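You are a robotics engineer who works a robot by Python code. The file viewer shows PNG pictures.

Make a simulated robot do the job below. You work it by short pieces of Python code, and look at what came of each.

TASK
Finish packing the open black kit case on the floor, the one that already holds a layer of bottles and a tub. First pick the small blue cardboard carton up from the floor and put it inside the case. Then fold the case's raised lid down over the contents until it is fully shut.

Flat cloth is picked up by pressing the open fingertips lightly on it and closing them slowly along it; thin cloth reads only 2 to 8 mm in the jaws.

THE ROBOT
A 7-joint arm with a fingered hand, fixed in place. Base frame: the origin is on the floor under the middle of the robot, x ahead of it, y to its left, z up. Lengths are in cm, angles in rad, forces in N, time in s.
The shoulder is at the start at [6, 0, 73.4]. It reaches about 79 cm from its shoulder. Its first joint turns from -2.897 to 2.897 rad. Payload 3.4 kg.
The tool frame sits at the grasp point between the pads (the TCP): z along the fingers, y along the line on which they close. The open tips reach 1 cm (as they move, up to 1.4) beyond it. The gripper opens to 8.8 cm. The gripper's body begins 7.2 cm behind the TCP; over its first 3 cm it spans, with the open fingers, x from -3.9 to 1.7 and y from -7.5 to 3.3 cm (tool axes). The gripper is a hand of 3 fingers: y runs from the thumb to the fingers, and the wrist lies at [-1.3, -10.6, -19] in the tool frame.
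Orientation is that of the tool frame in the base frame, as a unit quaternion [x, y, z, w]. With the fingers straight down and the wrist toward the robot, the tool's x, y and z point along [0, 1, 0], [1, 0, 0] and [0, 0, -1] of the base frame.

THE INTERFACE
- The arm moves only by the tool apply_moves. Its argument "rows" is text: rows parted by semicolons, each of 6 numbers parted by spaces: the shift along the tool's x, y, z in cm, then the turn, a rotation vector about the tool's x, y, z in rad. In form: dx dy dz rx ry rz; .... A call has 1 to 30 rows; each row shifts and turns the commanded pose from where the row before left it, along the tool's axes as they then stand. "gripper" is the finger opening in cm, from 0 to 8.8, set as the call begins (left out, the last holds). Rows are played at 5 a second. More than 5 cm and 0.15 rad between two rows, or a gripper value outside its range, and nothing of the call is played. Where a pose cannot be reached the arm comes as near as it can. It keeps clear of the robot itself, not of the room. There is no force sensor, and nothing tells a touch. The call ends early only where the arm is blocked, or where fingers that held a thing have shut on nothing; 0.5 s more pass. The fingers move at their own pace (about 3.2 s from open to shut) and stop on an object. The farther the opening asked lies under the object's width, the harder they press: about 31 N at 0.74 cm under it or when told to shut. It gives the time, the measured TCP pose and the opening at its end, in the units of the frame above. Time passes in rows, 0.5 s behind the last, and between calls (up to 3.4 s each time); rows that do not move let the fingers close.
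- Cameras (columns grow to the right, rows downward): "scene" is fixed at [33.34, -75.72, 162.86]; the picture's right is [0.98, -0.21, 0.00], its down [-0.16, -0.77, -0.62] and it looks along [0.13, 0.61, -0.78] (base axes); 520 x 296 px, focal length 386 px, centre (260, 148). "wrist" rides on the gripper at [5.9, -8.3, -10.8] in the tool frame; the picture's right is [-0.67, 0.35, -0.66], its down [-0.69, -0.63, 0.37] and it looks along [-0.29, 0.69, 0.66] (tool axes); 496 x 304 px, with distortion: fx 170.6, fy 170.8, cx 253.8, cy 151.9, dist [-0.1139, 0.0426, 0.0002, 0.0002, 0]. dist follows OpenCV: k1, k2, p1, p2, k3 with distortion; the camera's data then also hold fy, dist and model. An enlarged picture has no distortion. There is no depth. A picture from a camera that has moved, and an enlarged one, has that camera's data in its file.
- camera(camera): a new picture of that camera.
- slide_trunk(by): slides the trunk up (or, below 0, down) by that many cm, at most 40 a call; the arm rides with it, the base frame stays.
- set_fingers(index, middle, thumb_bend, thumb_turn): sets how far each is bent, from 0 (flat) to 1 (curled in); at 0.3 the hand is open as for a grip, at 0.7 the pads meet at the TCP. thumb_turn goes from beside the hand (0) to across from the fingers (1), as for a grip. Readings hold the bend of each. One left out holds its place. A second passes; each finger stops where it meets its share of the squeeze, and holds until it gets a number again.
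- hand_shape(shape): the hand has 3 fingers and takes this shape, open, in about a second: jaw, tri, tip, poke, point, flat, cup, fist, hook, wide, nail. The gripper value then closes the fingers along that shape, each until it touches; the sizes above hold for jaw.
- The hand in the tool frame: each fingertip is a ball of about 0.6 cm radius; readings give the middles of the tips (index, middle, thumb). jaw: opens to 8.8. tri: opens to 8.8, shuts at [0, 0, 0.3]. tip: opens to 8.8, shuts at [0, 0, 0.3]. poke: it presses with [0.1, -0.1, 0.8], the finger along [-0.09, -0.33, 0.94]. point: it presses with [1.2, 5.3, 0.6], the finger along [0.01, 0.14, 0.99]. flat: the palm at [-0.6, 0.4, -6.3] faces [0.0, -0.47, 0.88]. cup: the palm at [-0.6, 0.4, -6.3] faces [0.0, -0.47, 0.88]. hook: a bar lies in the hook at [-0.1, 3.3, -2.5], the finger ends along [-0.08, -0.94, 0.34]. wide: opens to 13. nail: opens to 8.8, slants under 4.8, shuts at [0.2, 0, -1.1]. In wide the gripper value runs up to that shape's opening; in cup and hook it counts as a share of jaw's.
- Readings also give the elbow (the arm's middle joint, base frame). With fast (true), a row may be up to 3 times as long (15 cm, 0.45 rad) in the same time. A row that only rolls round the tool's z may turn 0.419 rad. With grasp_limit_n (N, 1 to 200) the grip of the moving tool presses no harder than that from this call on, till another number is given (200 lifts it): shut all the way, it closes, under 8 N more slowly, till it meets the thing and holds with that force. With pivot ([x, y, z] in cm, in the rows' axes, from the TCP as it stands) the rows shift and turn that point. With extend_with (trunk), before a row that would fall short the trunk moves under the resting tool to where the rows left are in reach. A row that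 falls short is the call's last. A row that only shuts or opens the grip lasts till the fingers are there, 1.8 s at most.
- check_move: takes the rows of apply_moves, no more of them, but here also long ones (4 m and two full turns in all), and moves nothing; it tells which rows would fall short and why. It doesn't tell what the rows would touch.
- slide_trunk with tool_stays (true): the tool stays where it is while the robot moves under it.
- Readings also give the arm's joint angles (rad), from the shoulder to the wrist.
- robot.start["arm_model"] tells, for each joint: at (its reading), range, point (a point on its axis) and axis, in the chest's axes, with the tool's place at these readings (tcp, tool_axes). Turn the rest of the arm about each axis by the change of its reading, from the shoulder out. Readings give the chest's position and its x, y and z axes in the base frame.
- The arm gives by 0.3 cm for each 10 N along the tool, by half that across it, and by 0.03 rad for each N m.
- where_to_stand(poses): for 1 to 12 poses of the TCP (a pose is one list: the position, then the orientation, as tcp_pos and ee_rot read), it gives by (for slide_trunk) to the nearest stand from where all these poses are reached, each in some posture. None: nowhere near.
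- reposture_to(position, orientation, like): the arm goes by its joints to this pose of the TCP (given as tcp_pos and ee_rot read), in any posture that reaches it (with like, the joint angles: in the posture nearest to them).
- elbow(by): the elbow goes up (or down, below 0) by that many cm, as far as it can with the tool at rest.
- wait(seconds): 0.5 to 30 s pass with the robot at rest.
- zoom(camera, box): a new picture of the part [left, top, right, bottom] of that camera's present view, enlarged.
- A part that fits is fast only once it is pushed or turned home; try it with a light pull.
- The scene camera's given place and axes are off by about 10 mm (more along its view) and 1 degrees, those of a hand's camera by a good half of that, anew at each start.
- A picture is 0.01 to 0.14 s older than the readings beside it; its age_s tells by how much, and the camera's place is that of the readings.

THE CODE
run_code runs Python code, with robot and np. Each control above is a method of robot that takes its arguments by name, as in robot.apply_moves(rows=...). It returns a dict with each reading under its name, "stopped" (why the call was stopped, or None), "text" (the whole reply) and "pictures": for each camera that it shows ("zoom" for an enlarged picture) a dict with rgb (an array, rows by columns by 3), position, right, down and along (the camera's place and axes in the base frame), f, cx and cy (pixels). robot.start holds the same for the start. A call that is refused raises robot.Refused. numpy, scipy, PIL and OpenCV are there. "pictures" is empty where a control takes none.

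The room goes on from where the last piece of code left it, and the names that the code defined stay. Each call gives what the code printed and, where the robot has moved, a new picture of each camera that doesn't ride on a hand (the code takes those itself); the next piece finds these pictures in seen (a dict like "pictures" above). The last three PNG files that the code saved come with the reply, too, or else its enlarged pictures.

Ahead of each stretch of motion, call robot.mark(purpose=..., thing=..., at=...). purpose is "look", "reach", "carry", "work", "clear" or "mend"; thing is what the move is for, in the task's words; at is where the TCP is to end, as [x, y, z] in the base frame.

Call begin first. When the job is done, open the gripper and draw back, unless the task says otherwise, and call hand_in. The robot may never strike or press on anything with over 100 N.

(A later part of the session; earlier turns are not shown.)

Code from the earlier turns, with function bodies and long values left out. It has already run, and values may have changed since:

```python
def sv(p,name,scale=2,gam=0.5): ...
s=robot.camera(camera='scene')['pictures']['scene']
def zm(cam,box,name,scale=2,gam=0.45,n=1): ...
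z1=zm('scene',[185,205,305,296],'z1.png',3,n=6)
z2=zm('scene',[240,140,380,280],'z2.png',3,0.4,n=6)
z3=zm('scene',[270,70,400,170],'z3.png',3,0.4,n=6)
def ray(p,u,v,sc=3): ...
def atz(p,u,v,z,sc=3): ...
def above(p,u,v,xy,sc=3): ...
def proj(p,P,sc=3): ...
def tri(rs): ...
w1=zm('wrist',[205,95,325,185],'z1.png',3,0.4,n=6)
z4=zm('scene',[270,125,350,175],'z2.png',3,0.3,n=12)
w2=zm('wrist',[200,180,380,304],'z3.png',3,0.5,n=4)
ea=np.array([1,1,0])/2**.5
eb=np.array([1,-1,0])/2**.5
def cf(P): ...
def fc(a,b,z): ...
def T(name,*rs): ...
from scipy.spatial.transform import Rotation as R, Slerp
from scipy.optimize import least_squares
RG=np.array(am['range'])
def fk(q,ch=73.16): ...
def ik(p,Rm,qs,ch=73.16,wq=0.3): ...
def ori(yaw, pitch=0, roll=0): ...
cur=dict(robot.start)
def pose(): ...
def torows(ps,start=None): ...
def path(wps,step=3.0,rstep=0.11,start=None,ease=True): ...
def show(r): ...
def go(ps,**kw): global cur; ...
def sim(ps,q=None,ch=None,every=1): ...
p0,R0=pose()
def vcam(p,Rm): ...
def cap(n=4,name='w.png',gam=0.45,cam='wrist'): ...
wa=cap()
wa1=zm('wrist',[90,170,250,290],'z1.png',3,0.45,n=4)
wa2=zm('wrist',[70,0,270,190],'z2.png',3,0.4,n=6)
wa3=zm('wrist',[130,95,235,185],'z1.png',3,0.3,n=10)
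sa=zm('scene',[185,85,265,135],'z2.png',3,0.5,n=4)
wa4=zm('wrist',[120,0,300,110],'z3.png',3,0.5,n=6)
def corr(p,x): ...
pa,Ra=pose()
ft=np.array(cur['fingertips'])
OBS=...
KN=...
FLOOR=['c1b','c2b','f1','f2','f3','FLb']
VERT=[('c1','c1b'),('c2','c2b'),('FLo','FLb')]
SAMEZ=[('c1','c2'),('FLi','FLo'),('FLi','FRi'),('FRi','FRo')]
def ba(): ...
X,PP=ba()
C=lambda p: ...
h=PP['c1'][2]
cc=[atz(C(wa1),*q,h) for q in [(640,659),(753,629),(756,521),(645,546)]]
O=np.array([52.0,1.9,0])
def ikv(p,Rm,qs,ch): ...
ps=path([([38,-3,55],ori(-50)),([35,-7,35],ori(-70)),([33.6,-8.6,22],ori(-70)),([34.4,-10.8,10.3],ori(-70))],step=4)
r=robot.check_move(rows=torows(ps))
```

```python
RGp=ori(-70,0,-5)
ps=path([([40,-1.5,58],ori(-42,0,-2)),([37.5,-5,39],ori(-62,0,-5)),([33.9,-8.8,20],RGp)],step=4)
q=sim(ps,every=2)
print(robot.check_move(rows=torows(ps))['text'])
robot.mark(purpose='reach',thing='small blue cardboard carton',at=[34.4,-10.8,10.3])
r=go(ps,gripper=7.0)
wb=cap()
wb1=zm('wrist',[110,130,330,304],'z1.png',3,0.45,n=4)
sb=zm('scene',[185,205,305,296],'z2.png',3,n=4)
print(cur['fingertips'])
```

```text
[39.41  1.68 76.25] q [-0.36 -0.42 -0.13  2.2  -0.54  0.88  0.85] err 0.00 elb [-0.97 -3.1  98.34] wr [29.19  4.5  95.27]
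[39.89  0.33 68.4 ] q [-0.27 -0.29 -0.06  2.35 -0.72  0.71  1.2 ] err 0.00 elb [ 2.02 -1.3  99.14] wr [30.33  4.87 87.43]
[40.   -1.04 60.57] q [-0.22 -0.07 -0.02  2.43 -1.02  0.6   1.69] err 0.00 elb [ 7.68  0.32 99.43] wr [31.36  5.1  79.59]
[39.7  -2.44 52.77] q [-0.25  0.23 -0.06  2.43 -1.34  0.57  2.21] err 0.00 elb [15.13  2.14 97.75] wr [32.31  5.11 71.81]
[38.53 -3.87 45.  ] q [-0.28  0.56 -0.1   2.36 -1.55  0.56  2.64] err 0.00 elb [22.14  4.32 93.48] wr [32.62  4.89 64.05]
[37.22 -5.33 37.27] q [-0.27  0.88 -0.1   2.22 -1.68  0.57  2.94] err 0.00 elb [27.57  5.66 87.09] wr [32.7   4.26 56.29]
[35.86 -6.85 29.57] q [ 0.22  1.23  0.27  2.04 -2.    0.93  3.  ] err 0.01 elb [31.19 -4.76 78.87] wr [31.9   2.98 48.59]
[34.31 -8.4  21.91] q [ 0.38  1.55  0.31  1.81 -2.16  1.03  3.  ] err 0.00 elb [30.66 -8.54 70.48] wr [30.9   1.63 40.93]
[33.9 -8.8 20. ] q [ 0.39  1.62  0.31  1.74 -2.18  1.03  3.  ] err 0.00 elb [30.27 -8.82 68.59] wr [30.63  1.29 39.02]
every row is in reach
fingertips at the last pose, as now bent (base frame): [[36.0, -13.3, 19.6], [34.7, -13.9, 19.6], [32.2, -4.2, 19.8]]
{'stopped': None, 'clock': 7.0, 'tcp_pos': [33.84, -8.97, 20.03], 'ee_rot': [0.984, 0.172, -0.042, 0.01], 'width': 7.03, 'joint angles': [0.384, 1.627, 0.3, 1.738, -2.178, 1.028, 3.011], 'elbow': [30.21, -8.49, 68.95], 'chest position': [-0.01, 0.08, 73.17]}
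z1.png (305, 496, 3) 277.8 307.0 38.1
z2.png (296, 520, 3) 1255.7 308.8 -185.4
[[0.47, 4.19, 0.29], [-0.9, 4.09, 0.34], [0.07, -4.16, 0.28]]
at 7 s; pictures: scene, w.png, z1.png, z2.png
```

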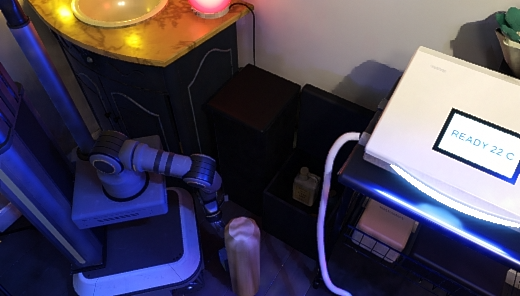

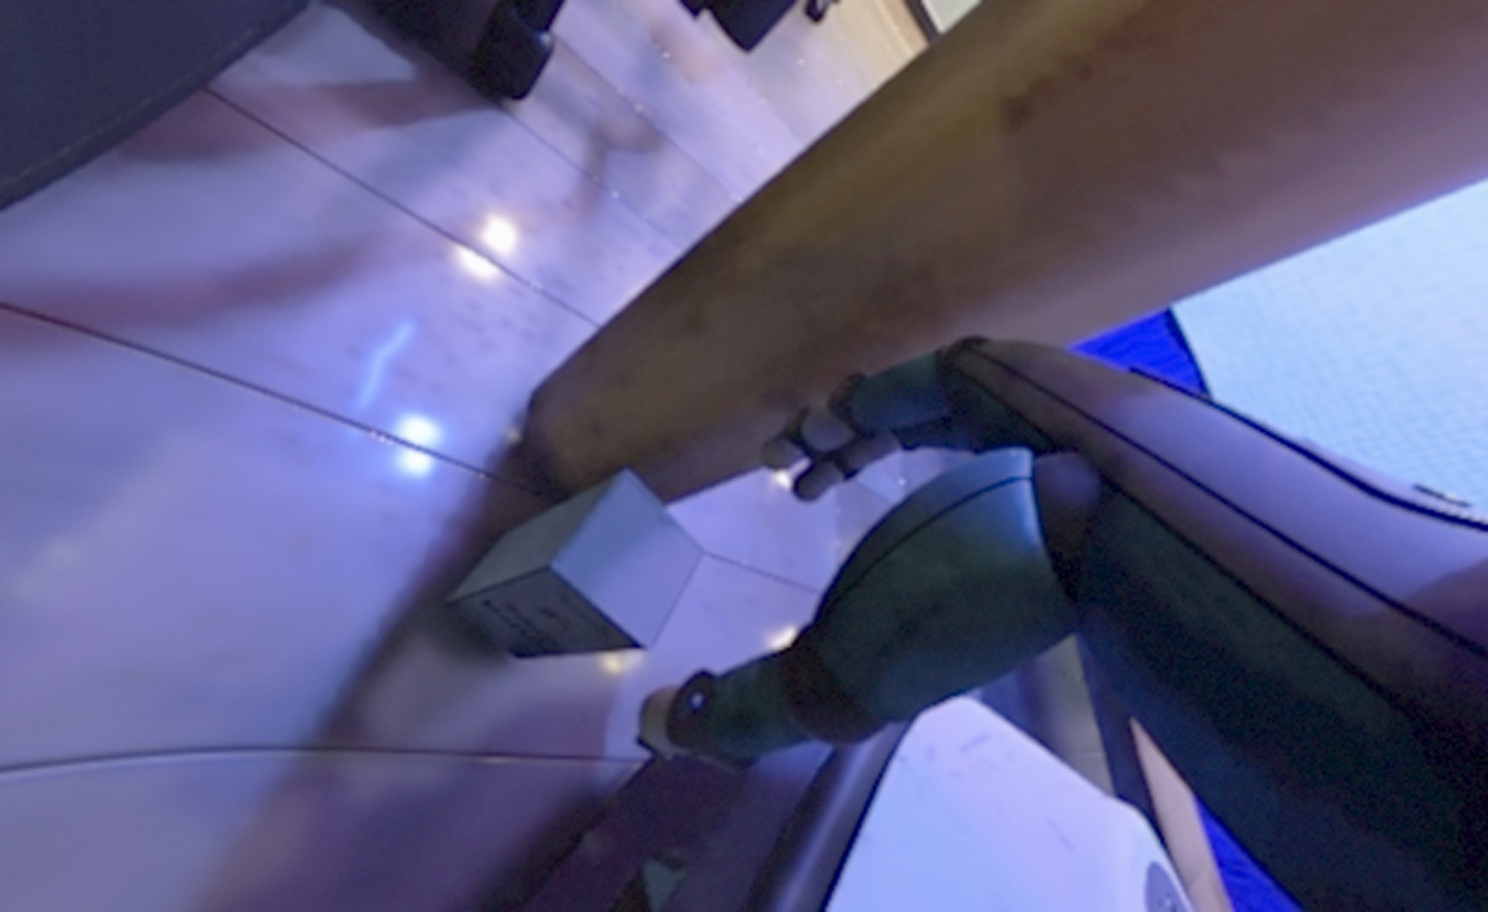

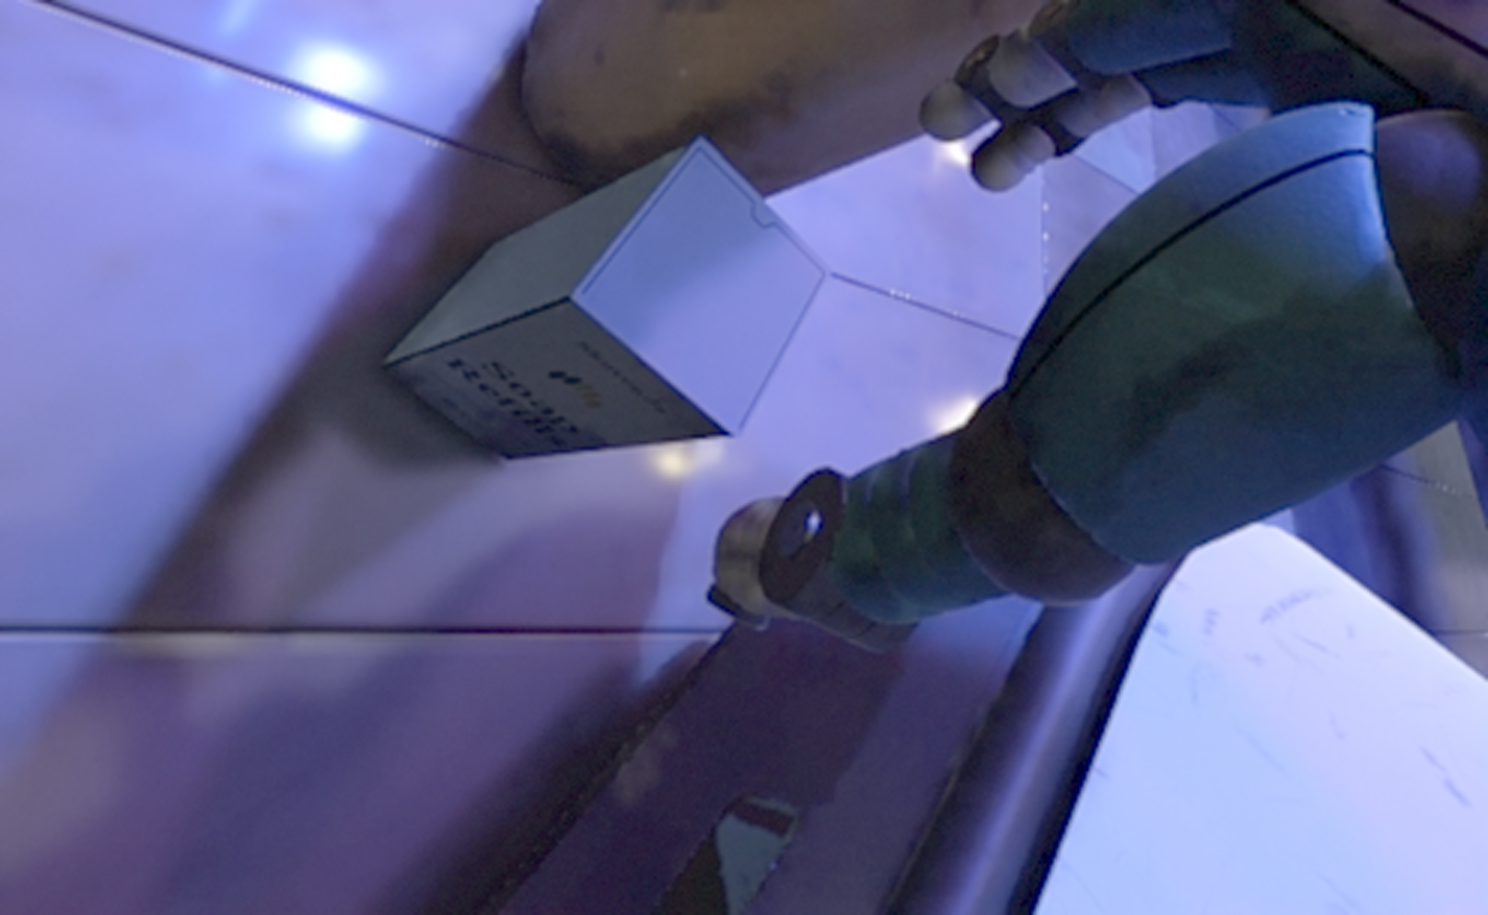

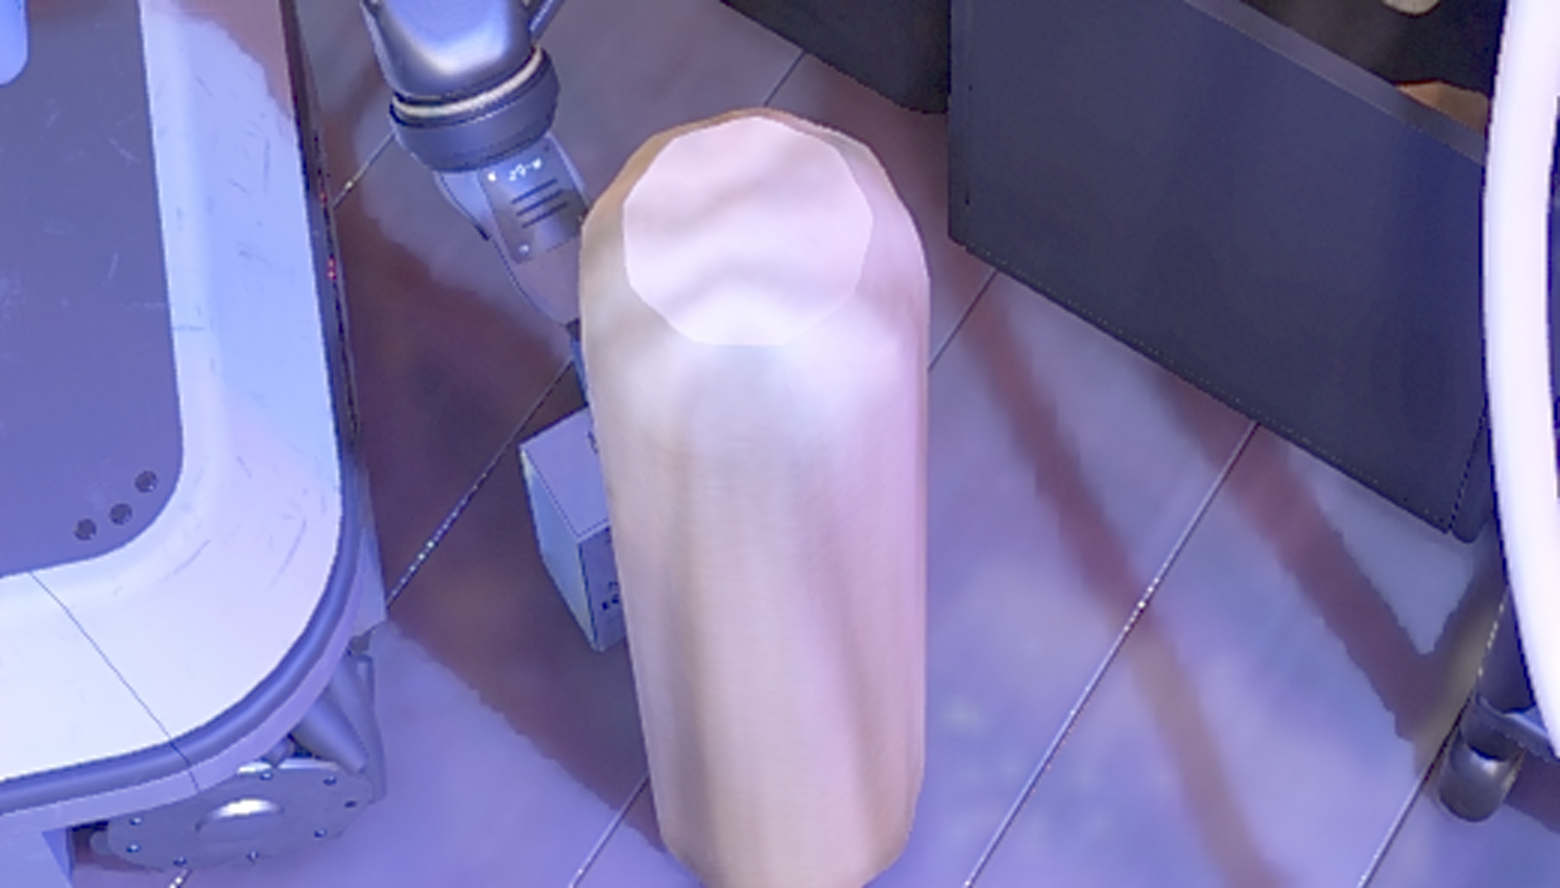

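```python
pb,Rb=pose(); ftb=np.array(cur['fingertips'])
OBS['c1'].append((wb1,733,435));OBS['c2'].append((wb1,832,273))
OBS['c3']=[(wa1,756,521),(wb1,700,135)];OBS['c4']=[(wa1,645,546),(wb1,571,296)]
OBS['c1b'].append((wb1,506,459));OBS['c4b']=[(wa1,588,546),(wb1,385,362)];OBS['c3b']=[(wb1,497,243)]
OBS['f2'].append((wb,205,88))
FLOOR+=['c4b','c3b'];VERT+=[('c4','c4b'),('c3','c3b')];SAMEZ+=[('c1','c3'),('c1','c4')]
KN+=[(pb+Rb@ftb[0],wb1,947,113,0.1),(pb+Rb@ftb[1],wb1,997,165,0.1)]
X,PP=ba()
cc=np.array([PP['c%d'%i] for i in(1,2,3,4)]);cen=cc.mean(0);print(cen,np.linalg.norm(cc-np.roll(cc,1,0),axis=1),np.degrees(np.arctan2(*(cc[1]+cc[2]-cc[0]-cc[3])[1::-1])))
# post: tangent planes
tg=[(wb,600,325),(wb,760,185),(wb,930,42),(wb,700,490),(wb,1170,305),(wa1,950,387),(wa1,1140,352),(wa1,900,614),(wa1,1020,630),(z1,600,460),(z1,645,760),(z1,928,400),(z1,925,740)]
def f(v):
    o=[]
    for p,u,vv in tg:
        a,d=ray(C(p),u,vv);d=d[:2]/np.linalg.norm(d[:2]);e=v[:2]-a[:2];o.append(abs(e[0]*d[1]-e[1]*d[0])-v[2])
    return o
so=least_squares(f,[39.5,-21,6]);print('post',so.x,so.fun, 'in tool',RGp.T@(np.r_[so.x[:2],cen[2]]-cen))
print('DIP/PIP', [Rb.T@(o+d*((0.47+0.6-(o-pb)@Rb[:,0])/(d@Rb[:,0]))-pb) for o,d in[ray(C(wb1),977,60),ray(C(wb1),1050,20)]])
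```

```text
cost 15.112911482432173 scene [ 0.45 -0.24 -0.  ] [-0.61  0.34  0.08] wrist [-0.06 -0.1   1.35] [-0.02  0.45 -0.4 ]
c1 [31.22 -9.63 12.53] [-22.85  -6.54  12.53] [0.09, 0.05, 0.06]
c2 [ 32.87 -14.24  12.54] [-24.94  -2.12  12.54] [0.06, 0.12, 0.14]
c1b [31.22 -9.64  0.  ] [-22.85  -6.53   0.  ] [0.08, 0.03]
c2b [ 32.87 -14.23   0.01] [-24.93  -2.12   0.01] [0.05]
f1 [53.94 -0.29  0.  ] [-0.18  2.92  0.  ] [0.04, 0.05]
f2 [ 63.94 -10.1    0.01] [-0.04 16.93  0.01] [0.02, 0.04, 0.02]
f3 [47.29 12.96 -0.01] [  4.49 -11.15  -0.01] [0.04, 0.03]
FLb [52.82  1.14 -0.01] [ 0.05  1.12 -0.01] [0.06, 0.41]
FLi [53.75  1.93 32.97] [ 1.26  1.22 32.97] [0.08, 0.03, 0.13]
FLo [52.83  1.13 32.97] [ 0.04  1.14 32.97] [0.12, 0.03, 0.19]
FRi [ 71.85 -16.12  32.95] [ 1.29 26.78 32.95] [0.03, 0.03]
FRo [ 71.69 -17.55  32.94] [ 0.17 27.67 32.94] [0.06, 0.12, 0.13]
binFR [52.62  6.58 63.81] [ 3.75 -2.87 63.81] [0.09, 0.05, 0.04]
lidTL [70.19 19.2  68.19] [25.09  0.63 68.19] [0.24, 0.17, 0.1]
post [ 39.85 -21.4   52.26] [-25.07   7.89  52.26] [0.16, 0.15]
hose [ 71.17 -21.25  89.92] [-2.82 29.93 89.92] [0.13, 0.13]
c3 [ 37.53 -12.66  12.53] [-20.52   0.06  12.53] [0.08, 0.03]
c4 [35.78 -7.95 12.53] [-18.44  -4.5   12.53] [0.08, 0.02]
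c4b [35.78 -7.96  0.01] [-18.45  -4.5    0.01] [0.07, 0.19]
c3b [ 37.52 -12.66   0.  ] [-20.53   0.06   0.  ] [0.06]
[ 34.35 -11.12  12.53] [4.86 4.9  4.92 5.02] -69.90387062813737
post [ 40.05 -21.61   5.77] [ 0.06  0.01  0.01 -0.2   0.06 -0.04 -0.02 -0.08 -0.02  0.05  0.19 -0.02
 -0.01] in tool [ 1.76 11.81 -0.15]
DIP/PIP [array([ 1.07,  4.34, -0.77]), array([ 1.07,  4.26, -2.56])]
at 7 s; pictures: none, as the robot has not moved
```

```python
G=np.array([34.35,-10.98,10.2])
robot.mark(purpose='reach',thing='small blue cardboard carton',at=G.tolist())
ps=path([([34.3,-10.8,14.5],RGp),(G,RGp)],step=1.8)
print(robot.check_move(rows=torows(ps))['text'])
r=go(ps)
wc1=zm('wrist',[160,100,360,280],'z1.png',3,0.45,n=3)
print(np.array(r['tcp_pos'])-G)
if r['stopped'] is None and np.linalg.norm(np.array(r['tcp_pos'])-G)<0.5:
    r=robot.apply_moves(rows='0 0 0 0 0 0',gripper=3.5,grasp_limit_n=15);cur=r;show(r);print(r['fingertips'],r['text'])
    wc2=zm('wrist',[160,100,360,280],'z2.png',3,0.45,n=3)
```

```text
every row is in reach
fingertips at the last pose, as now bent (base frame): [[36.2, -14.6, 9.7], [34.9, -15.0, 9.8], [32.9, -6.9, 9.8]]
{'stopped': None, 'clock': 9.0, 'tcp_pos': [34.4, -10.84, 10.13], 'ee_rot': [0.984, 0.172, -0.042, 0.006], 'width': 7.03, 'joint angles': [0.398, 2.005, 0.284, 1.218, -2.22, 0.908, 2.873], 'elbow': [26.72, -7.91, 59.31], 'chest position': [0.01, 0.03, 73.39]}
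z1.png (305, 496, 3) 270.7 237.2 86.3
[ 0.05  0.14 -0.07]
{'stopped': None, 'clock': 10.2, 'tcp_pos': [34.41, -10.83, 10.11], 'ee_rot': [0.984, 0.172, -0.041, 0.005], 'width': 4.4, 'joint angles': [0.398, 2.007, 0.286, 1.218, -2.222, 0.908, 2.875], 'elbow': [26.88, -7.5, 59.42], 'chest position': [0.02, 0.03, 73.39]}
[[0.56, 2.81, 0.28], [-0.92, 2.9, 0.33], [0.04, -2.8, 0.31]] clock: 10.2
tcp_pos: [34.41, -10.83, 10.11]
ee_rot: [0.984, 0.172, -0.041, 0.005]
width: 4.4
shape: jaw
bend: [0.5, 0.5, 0.51, 1.0]
fingertips: [[0.56, 2.81, 0.28], [-0.92, 2.9, 0.33], [0.04, -2.8, 0.31]]
joint angles: [0.398, 2.007, 0.286, 1.218, -2.222, 0.908, 2.875]
elbow: [26.88, -7.5, 59.42]
joints allow a turn about the tool's z of: [0.524, -0.524]
trunk travel left (down, up): [-20.7, 38.3]
chest position: [0.02, 0.03, 73.39]
chest axes: [[1.0, 0.0, 0.0002], [0.0, 1.0, -0.0004], [-0.0002, 0.0004, 1.0]]
z2.png (305, 496, 3) 270.7 237.2 86.3
at 10 s; pictures: scene, z1.png, z2.png
```

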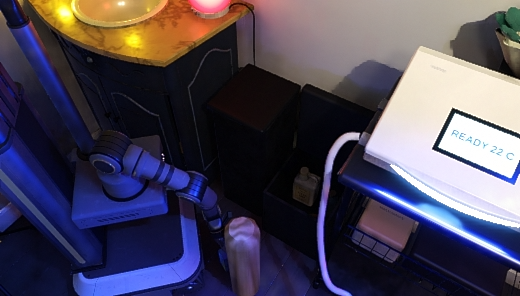

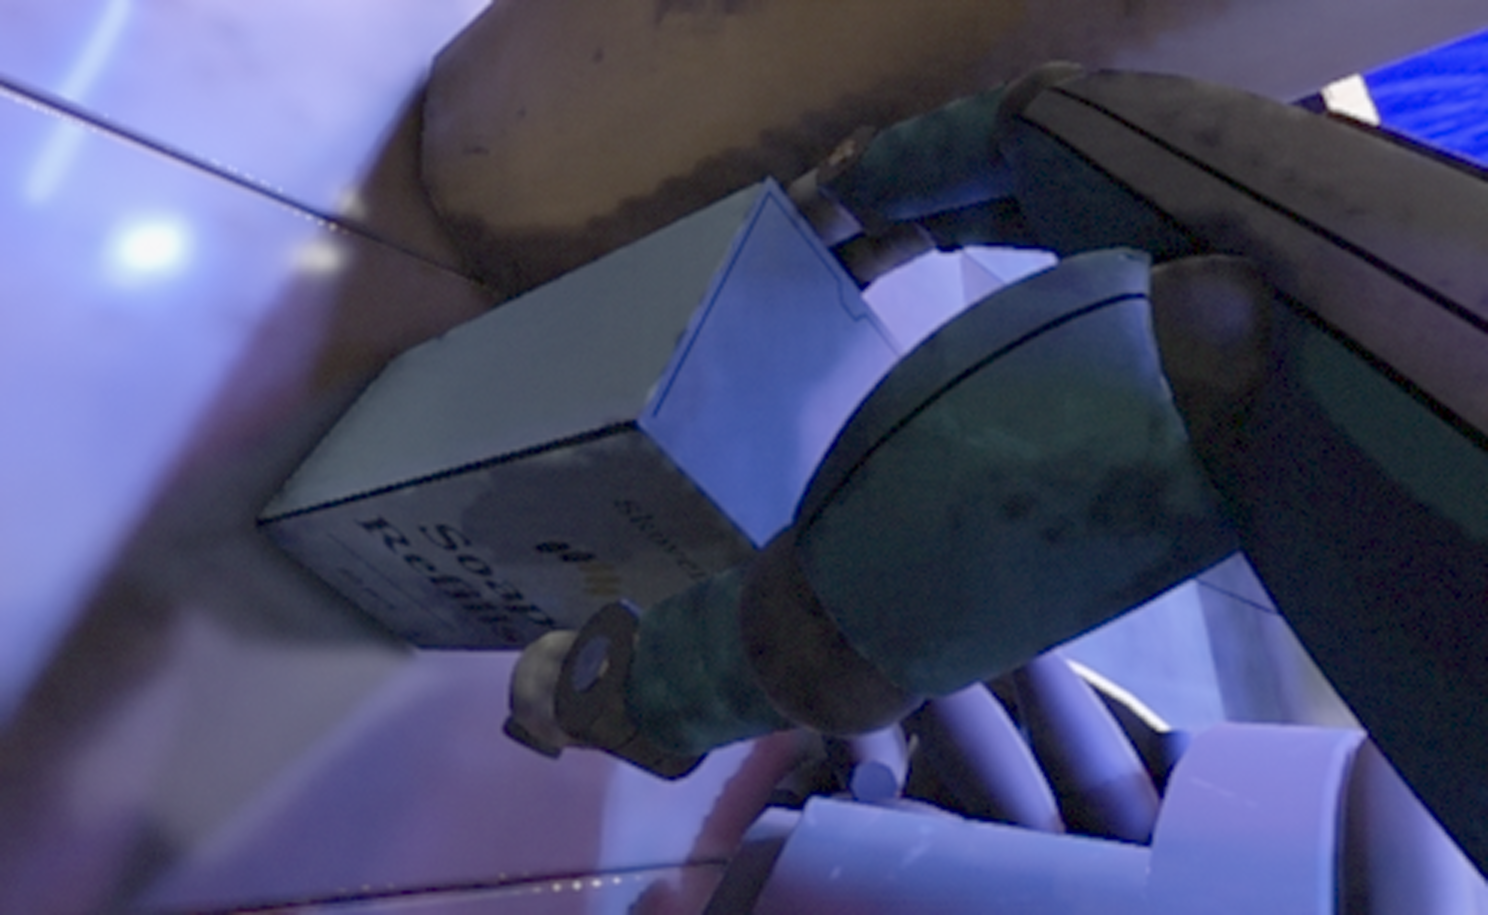

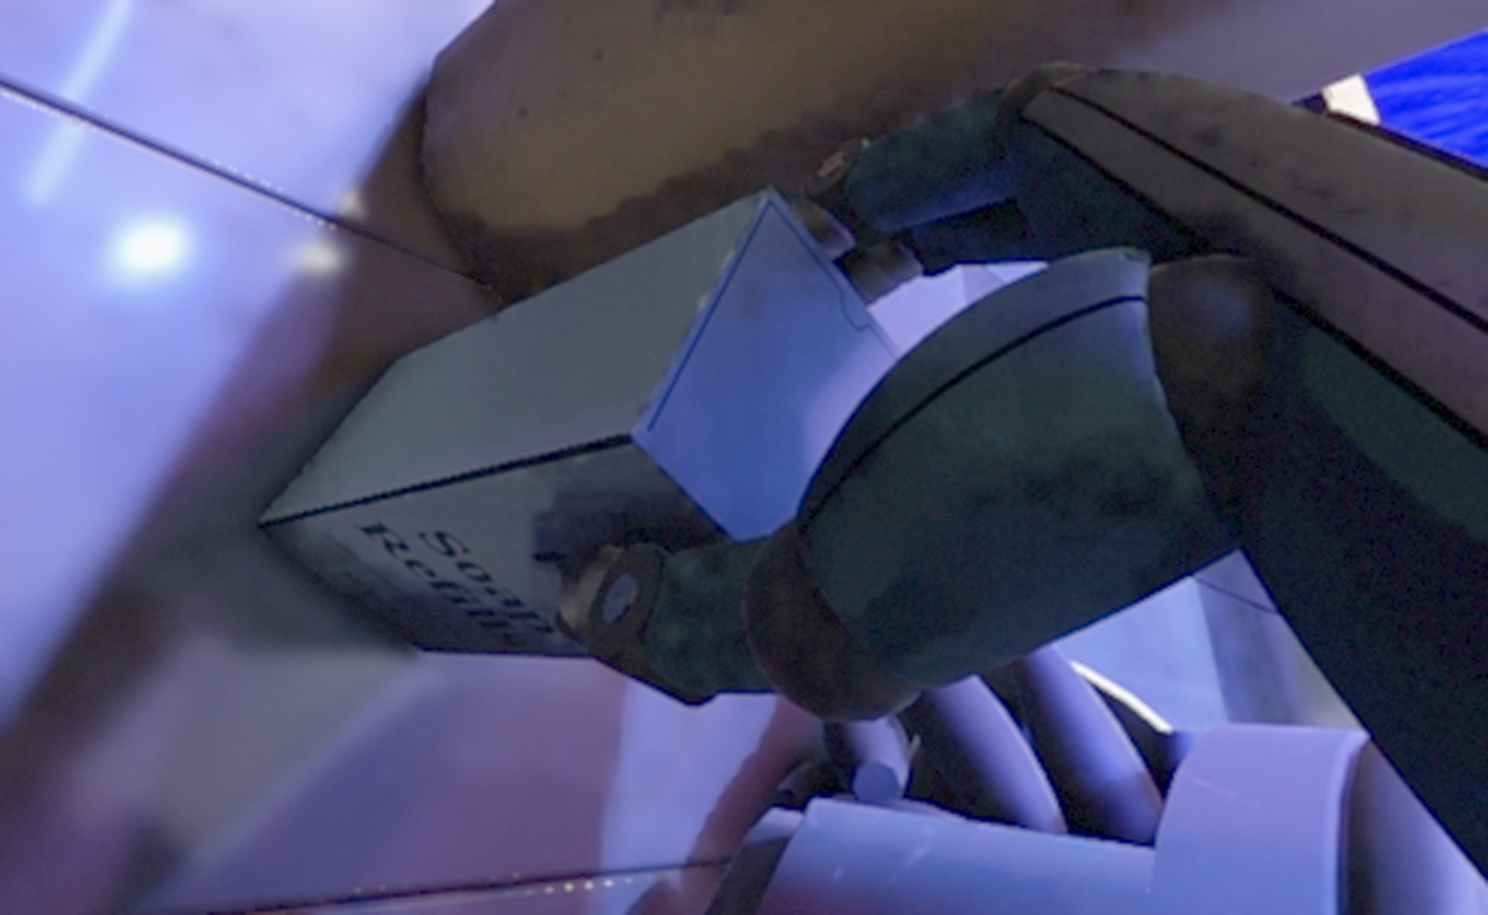

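```python
def dens(pts,n=20):
    pts=np.array(pts,float);t=np.linspace(0,len(pts)-1,n*len(pts));return np.stack([np.interp(t,range(len(pts)),pts[:,i]) for i in(0,1)],1)
hs=dens([(1082,408),(1040,408),(1003,440),(985,500),(970,620),(962,750),(975,830),(1000,868),(1060,895)])
Cs=C(s)
for p,q in [(wa,(1135,228)),(wa,(1110,275)),(wa,(1075,312)),(wa,(1040,340)),(wa,(900,455)),(wa,(850,490)),(wa,(820,530)),(wa,(820,555)),(w2,(795,405)),(w2,(990,365))]:
    r1=ray(C(p),*q);b=[tri([r1,ray(Cs,*h)]) for h in hs];i=np.argmin([x[1][0] for x in b]);print(q,hs[i],b[i][0],cf(b[i][0]),b[i][1])
def ata(p,u,v,a=None,b=None):
    o,d=ray(C(p),u,v);e,val=(ea,a) if a is not None else (eb,b);return cf(o+d*(val-(o-O)@e)/(d@e))
print('back corner',ata(z4,662,462,b=1.2),ata(z4,625,705,b=1.2))
print('lid low left',ata(z4,540,395,b=0.3),'low right',ata(wa3,915,65,b=27.7),'top right in',ata(wa4,1093,325,b=27.7),'top right out',ata(wa4,1050,238,b=27.7))
for z in(12,14,16):
    print(z,'jug',[cf(atz(C(z2),*q,z)) for q in[(668,370),(785,424)]],'lotion',cf(atz(C(wa3),578,462,z)),'tub',cf(atz(C(wa3),582,690,z)),'left wall/floor',cf(atz(C(z2),620,380,z)))
for z in (20,22,24,26): print(z,'tub top',cf(atz(C(wa3),750,630,z)),cf(atz(C(wa3),700,542,z)),cf(atz(C(z2),820,470,z)),'white',cf(atz(C(wa3),500,695,z)),'lotion cap',cf(atz(C(z2),927,332,z+3)),'jug cap',cf(atz(C(z2),747,192,z+6)))
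```

```text
(1135, 228) [1057.6  408. ] [ 69.52 -20.34  89.08] [-3.34 28.11 89.08] [0.01, 0.01]
(1110, 275) [1012.51  431.78] [ 66.11 -20.08  86.49] [-5.56 25.52 86.49] [0.02, 0.02]
(1075, 312) [997.17 459.44] [ 65.02 -20.61  83.54] [-6.71 25.12 83.54] [0.03, 0.03]
(1040, 340) [989.12 486.26] [ 64.58 -21.17  80.53] [-7.41 25.21 80.53] [0.01, 0.01]
(900, 455) [969.82 622.91] [ 63.57 -25.61  64.2 ] [-11.27  27.63  64.2 ] [0.08, 0.08]
(850, 490) [966.25 681.01] [ 63.62 -27.74  55.98] [-12.74  29.18  55.98] [0.1, 0.1]
(820, 530) [963.82 761.17] [ 63.12 -32.45  47.09] [-16.42  32.15  47.09] [0.02, 0.02]
(820, 555) [975.84 831.27] [ 63.23 -38.17  41.79] [-20.39  36.28  41.79] [0.13, 0.13]
(795, 405) [1003.69  869.66] [ 65.02 -42.46  41.5 ] [-22.16  40.57  41.5 ] [0.01, 0.01]
(990, 365) [965.53 692.63] [ 61.28 -32.12  63.45] [-17.49  30.62  63.45] [0.08, 0.08]
back corner [32.52  1.2  24.46] [32.51  1.2  13.81]
lid low left [26.44  0.3  33.12] low right [26.62 27.7  32.74] top right in [25.53 27.7  68.17] top right out [29.25 27.7  68.25]
12 jug [array([15.27,  6.33, 12.  ]), array([15.96, 15.36, 12.  ])] lotion [19.34 16.08 12.  ] tub [ 8.94 11.78 12.  ] left wall/floor [12.71  3.88 12.  ]
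14 jug [array([14.17,  6.8 , 14.  ]), array([14.85, 15.72, 14.  ])] lotion [18.65 15.18 14.  ] tub [ 8.52 10.99 14.  ] left wall/floor [11.65  4.39 14.  ]
16 jug [array([13.08,  7.27, 16.  ]), array([13.74, 16.07, 16.  ])] lotion [17.95 14.28 16.  ] tub [ 8.1 10.2 16. ] left wall/floor [10.59  4.89 16.  ]
20 tub top [ 7.5  15.98 20.  ] [11.86 15.7  20.  ] [ 9.76 20.31 20.  ] white [ 8.07  5.81 20.  ] lotion cap [21.15 21.94 23.  ] jug cap [22.59  7.18 26.  ]
22 tub top [ 7.07 14.97 22.  ] [11.31 14.7  22.  ] [ 8.68 20.61 22.  ] white [ 7.63  5.11 22.  ] lotion cap [19.88 22.23 25.  ] jug cap [21.27  7.69 28.  ]
24 tub top [ 6.64 13.97 24.  ] [10.76 13.71 24.  ] [ 7.59 20.92 24.  ] white [ 7.18  4.4  24.  ] lotion cap [18.62 22.51 27.  ] jug cap [19.95  8.2  30.  ]
26 tub top [ 6.22 12.96 26.  ] [10.2  12.71 26.  ] [ 6.51 21.22 26.  ] white [ 6.74  3.69 26.  ] lotion cap [17.35 22.8  29.  ] jug cap [18.63  8.7  32.  ]
at 10 s; pictures: none, as the robot has not moved
```

```python
Pov=fc(7.5,18.5,48)
ps=path([([34.3,-10,14],RGp),([35.5,-7.5,26],ori(-66,0,-5)),([42,-7,42],ori(-50,0,-5)),([56,-8.5,48.5],ori(-30,0,-5)),(Pov,ori(-25,0,-5))],step=3.2)
q=sim(ps,every=2)
t=robot.check_move(rows=torows(ps))['text'];print(len(ps),t)
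if 'every row is in reach' in t:
    robot.mark(purpose='carry',thing='small blue cardboard carton',at=fc(9,19,23).round(1).tolist())
    r=go(ps)
    wd=cap(8,gam=0.4)
    wd1=zm('wrist',[40,110,270,290],'z1.png',3,0.35,n=10)
    wd2=zm('wrist',[0,0,250,200],'z2.png',3,0.35,n=10)
```

```text
[ 34.34 -10.5   11.67] q [ 0.4   1.94  0.29  1.31 -2.23  0.94  2.9 ] err 0.00 elb [27.56 -8.07 60.83] wr [31.05 -0.47 30.72]
[34.46 -9.05 17.91] q [ 0.42  1.72  0.32  1.63 -2.23  1.03  2.95] err 0.00 elb [29.54 -9.25 66.43] wr [30.97  0.96 36.93]
[35.21 -7.69 24.12] q [ 0.43  1.5   0.38  1.87 -2.18  1.09  2.93] err 0.00 elb [30.28 -9.83 71.98] wr [31.35  2.19 43.14]
[36.47 -7.29 30.44] q [ 0.47  1.28  0.43  2.07 -2.15  1.09  2.86] err 0.00 elb [ 29.69 -10.31  78.01] wr [31.81  2.24 49.46]
[38.81 -7.08 36.92] q [ 0.51  1.03  0.51  2.2  -2.07  1.03  2.7 ] err 0.00 elb [ 27.63 -10.22  84.19] wr [33.2   1.92 55.93]
[41.93 -7.   41.93] q [ 0.55  0.85  0.58  2.21 -1.97  0.93  2.49] err 0.00 elb [25.27 -9.69 88.36] wr [35.42  1.37 60.95]
[46.76 -7.53 45.59] q [ 0.59  0.77  0.61  2.11 -1.89  0.81  2.21] err 0.00 elb [23.8  -9.47 90.21] wr [39.13 -0.17 64.61]
[53.16 -8.36 48.16] q [ 0.6   0.8   0.62  1.89 -1.77  0.7   1.86] err 0.00 elb [24.16 -9.88 89.57] wr [44.55 -2.16 67.18]
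[59.31 -8.32 48.49] q [ 0.55  0.94  0.64  1.61 -1.65  0.68  1.57] err 0.00 elb [ 26.42 -10.09  86.45] wr [50.21 -2.88 67.51]
[65.56 -7.21 48.35] q [ 0.45  1.15  0.68  1.23 -1.53  0.74  1.29] err 0.00 elb [29.29 -8.81 81.69] wr [56.25 -2.12 67.37]
[70.38 -5.88 48.  ] q [ 0.31  1.36  0.75  0.8  -1.44  0.81  1.01] err 0.00 elb [31.45 -5.71 76.29] wr [60.94 -1.05 67.02]
21 every row is in reach
fingertips at the last pose, as now bent (base frame): [[73.3, -6.5, 47.4], [72.8, -7.8, 47.6], [68.0, -4.6, 47.5]]
{'stopped': None, 'clock': 15.9, 'tcp_pos': [70.24, -5.73, 47.77], 'ee_rot': [0.843, 0.536, -0.038, 0.025], 'width': 4.29, 'joint angles': [0.291, 1.351, 0.693, 0.801, -1.393, 0.791, 1.016], 'elbow': [31.2, -5.65, 76.58], 'chest position': [0.05, 0.03, 73.41]}
z1.png (305, 496, 3) 268.7 414.4 70.4
z2.png (305, 496, 3) 242.2 435.7 232.6
at 16 s; pictures: scene, w.png, z1.png, z2.png
```

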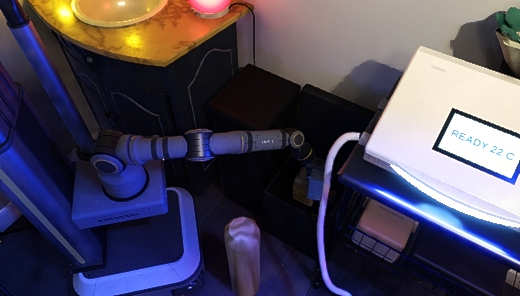

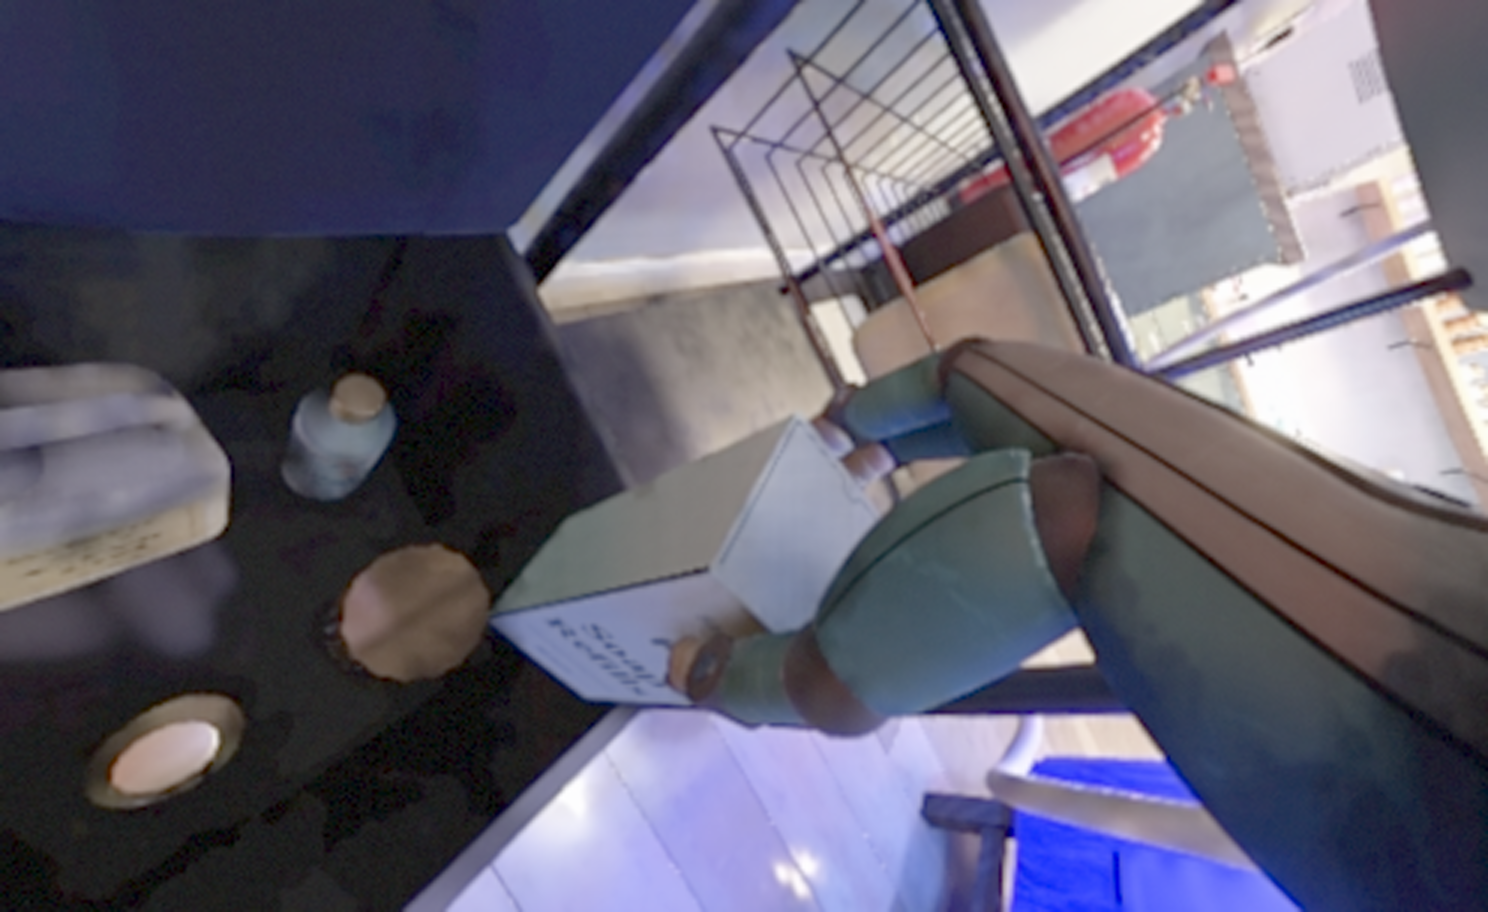

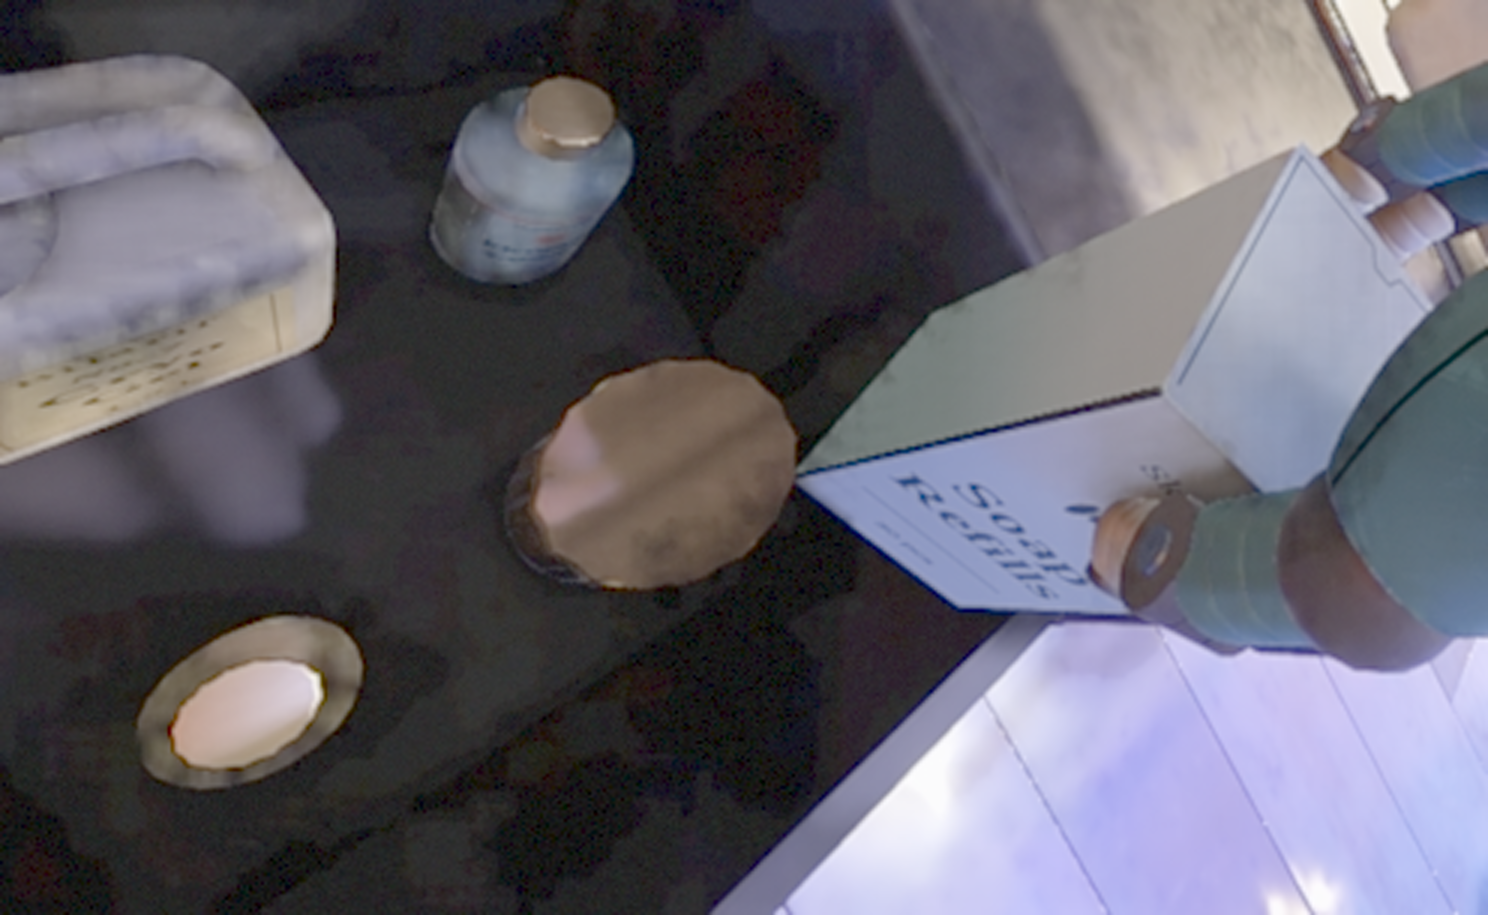

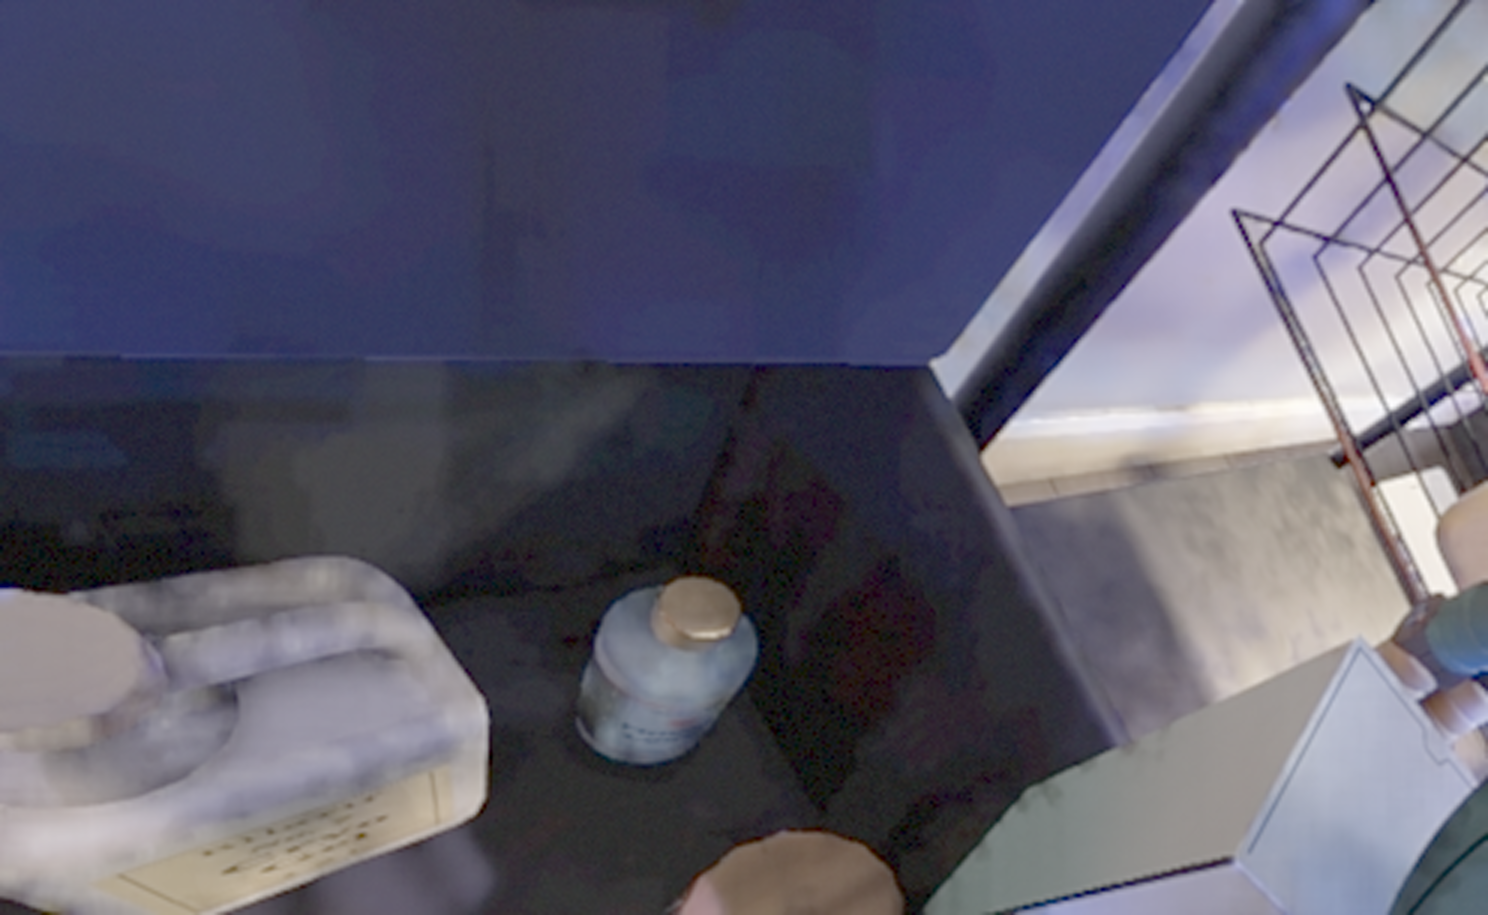

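```python
def TT(name,*obs): return T(name,*[ray(C(p),u,v) for p,u,v in obs])
tub=TT('tub top',(wa3,750,631),(wd1,666,474))
TT('lotion cap',(z2,927,332),(wd1,569,110))
TT('white cap',(wa3,497,697),(wd1,249,714))
TT('jug cap',(z2,747,192),(wd2,20,660))
TT('jug corner',(z2,785,424),(wd1,325,340))
TT('lid low right',(wa3,915,65),(wd2,930,366))
for z in (tub[2]-1,tub[2],tub[2]+1):
    A=cf(np.array([atz(C(wd1),*q,z) for q in[(533,500),(565,408),(680,359),(760,382),(797,450),(770,532),(655,590),(570,567)]]))
    B=cf(np.array([atz(C(wa3),*q,z) for q in[(643,610),(670,558),(740,533),(815,560),(856,635),(835,698),(745,728),(675,690)]]))
    def circ(A): return least_squares(lambda v:np.linalg.norm(A[:,:2]-v[:2],axis=1)-v[2],np.r_[A.mean(0)[:2],5]).x
    print(z,circ(A),circ(B),[np.linalg.norm(cf(atz(C(z1),*q,z))[:2]-circ(A)[:2]) for q in[(1400,84),(1440,83),(1480,95)]])
print('floor edges',[cf(atz(C(wd1),*q,1.2)) for q in[(420,805),(640,650),(620,210),(705,350),(280,105),(0,462),(325,340),(490,280)]])
print('rim',[cf(atz(C(wd1),*q,33)) for q in[(715,910),(1005,620),(780,910),(1055,622),(1040,260),(905,0)]])
def cartonpose(p,pts,pr):
    L=np.array([[2.43,-2.45,0],[2.43,2.45,0],[2.43,-2.45,12.5],[2.43,2.45,12.5],[-2.43,-2.45,12.5]])
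    def f(v):
        W=pr[0]+(R.from_rotvec(v[3:]).apply(L)+v[:3])@pr[1].T
        return (proj(C(p),W)-np.array(pts)).ravel()
    so=least_squares(f,[0,0,-2.4,0,0,0]);v=so.x
    bot=R.from_rotvec(v[3:]).apply([0,0,12.5])+v[:3]
    print('top',v[:3],'rot',np.degrees(v[3:]),'bottom',bot,'res',np.abs(so.fun).max(),'axis world',pr[1]@R.from_rotvec(v[3:]).apply([0,0,1]))
    return bot,R.from_rotvec(v[3:]).as_matrix()
prc=(np.array([34.41,-10.83,10.11]),R.from_quat([0.984,0.172,-0.041,0.005]).as_matrix())
cartonpose(wc1,[(639,424),(769,177),(258,523),(397,355),(415,649)],prc)
cartonpose(wc2,[(633,436),(769,187),(260,525),(399,357),(417,650)],prc)
bot,Rc=cartonpose(wd1,[(1164,390),(1300,144),(796,476),(932,313),(957,609)],pose())
print(cur['fingertips'])
```

```text
tub top [72.07 -5.48 13.04] case frame [ 8.97 19.41 13.04] [0.06, 0.06]
lotion cap [84.01  3.7  18.76] case frame [23.9  21.36 18.76] [0.06, 0.06]
white cap [63.23  3.22 16.22] case frame [ 8.88  7.   16.22] [0.01, 0.01]
jug cap [74.06 14.76 22.93] case frame [24.69  6.5  22.93] [0.13, 0.13]
jug corner [76.75  7.44  2.09] case frame [21.42 13.59  2.09] [0.04, 0.04]
lid low right [92.36  0.87 30.93] case frame [27.81 29.27 30.93] [0.08, 0.08]
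12.03625916405073 [ 8.92 20.08  5.07] [ 9.18 20.21  5.05] [np.float64(5.251229445369338), np.float64(5.136722060167708), np.float64(5.010932678505868)]
13.03625916405073 [ 8.97 19.84  4.95] [ 8.96 19.7   4.98] [np.float64(4.562236308786715), np.float64(4.432050128026971), np.float64(4.388536838707836)]
14.03625916405073 [ 9.02 19.6   4.84] [ 8.75 19.2   4.92] [np.float64(3.8806184371459893), np.float64(3.7291675352926936), np.float64(3.7952260850569335)]
floor edges [array([0.92, 8.54, 1.2 ]), array([ 1.03, 17.31,  1.2 ]), array([23.36, 26.61,  1.2 ]), array([13.85, 26.78,  1.2 ]), array([32.92, 16.53,  1.2 ]), array([21.05,  4.68,  1.2 ]), array([21.56, 13.63,  1.2 ]), array([21.83, 19.87,  1.2 ])]
rim [array([ 0.96, 11.56, 33.  ]), array([ 1.1 , 20.14, 33.  ]), array([-0.17, 12.46, 33.  ]), array([-0.14, 21.46, 33.  ]), array([10.23, 27.52, 33.  ]), array([20.6 , 27.65, 33.  ])]
top [-0.38  0.18 -2.55] rot [-0.75  4.6  -0.19] bottom [0.62 0.34 9.91] res 5.644892248228757 axis world [ 0.   -0.01 -1.  ]
top [-0.45  0.06 -2.46] rot [-1.37  4.59  0.05] bottom [ 0.55  0.36 10.  ] res 4.708058764796306 axis world [ 0.   -0.02 -1.  ]
top [-0.33  0.01 -2.6 ] rot [-1.25  4.28  0.42] bottom [0.61 0.28 9.86] res 4.367224327084159 axis world [ 0.01 -0.02 -1.  ]
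[[0.56, 2.81, 0.28], [-0.93, 2.75, 0.35], [0.04, -2.8, 0.31]]
at 16 s; pictures: none, as the robot has not moved
```

```python
Ppl=fc(9.1,19.4,22.6);Rpl=ori(-31,0,-5)
print(robot.where_to_stand(poses=[list(Ppl)+list(R.from_matrix(Rpl).as_quat())])['text'])
print(cur['trunk travel left (down, up)'], ikv(Ppl,Rpl,np.array([0,1.6,0,.6,-.6,.5,1]),52.9))
robot.mark(purpose='carry',thing='small blue cardboard carton',at=Ppl.round(1).tolist())
r=robot.slide_trunk(by=-20.5);cur=r;show(r)
we=cap(8,gam=0.4)
we1=zm('wrist',[90,130,290,290],'z1.png',3,0.35,n=10)
se=zm('scene',[240,140,380,280],'z2.png',3,0.4,n=6)
```

```text
by: None
[-20.7, 38.3] (array([-0.01,  1.64, -0.  ,  0.24, -0.55,  0.79,  0.81]), 0.75, array([31.74,  0.18, 47.78]), array([62.39,  0.35, 41.64]))
{'stopped': None, 'clock': 18.9, 'tcp_pos': [70.38, -5.71, 27.4], 'ee_rot': [0.843, 0.536, -0.038, 0.026], 'width': 4.24, 'joint angles': [0.305, 1.367, 0.742, 0.798, -1.442, 0.808, 1.018], 'elbow': [31.55, -5.45, 56.0], 'chest position': [-0.11, -0.03, 53.01]}
z1.png (305, 496, 3) 303.5 371.2 41.9
z2.png (296, 520, 3) 816.2 154.3 16.9
at 19 s; pictures: scene, w.png, z1.png, z2.png
```

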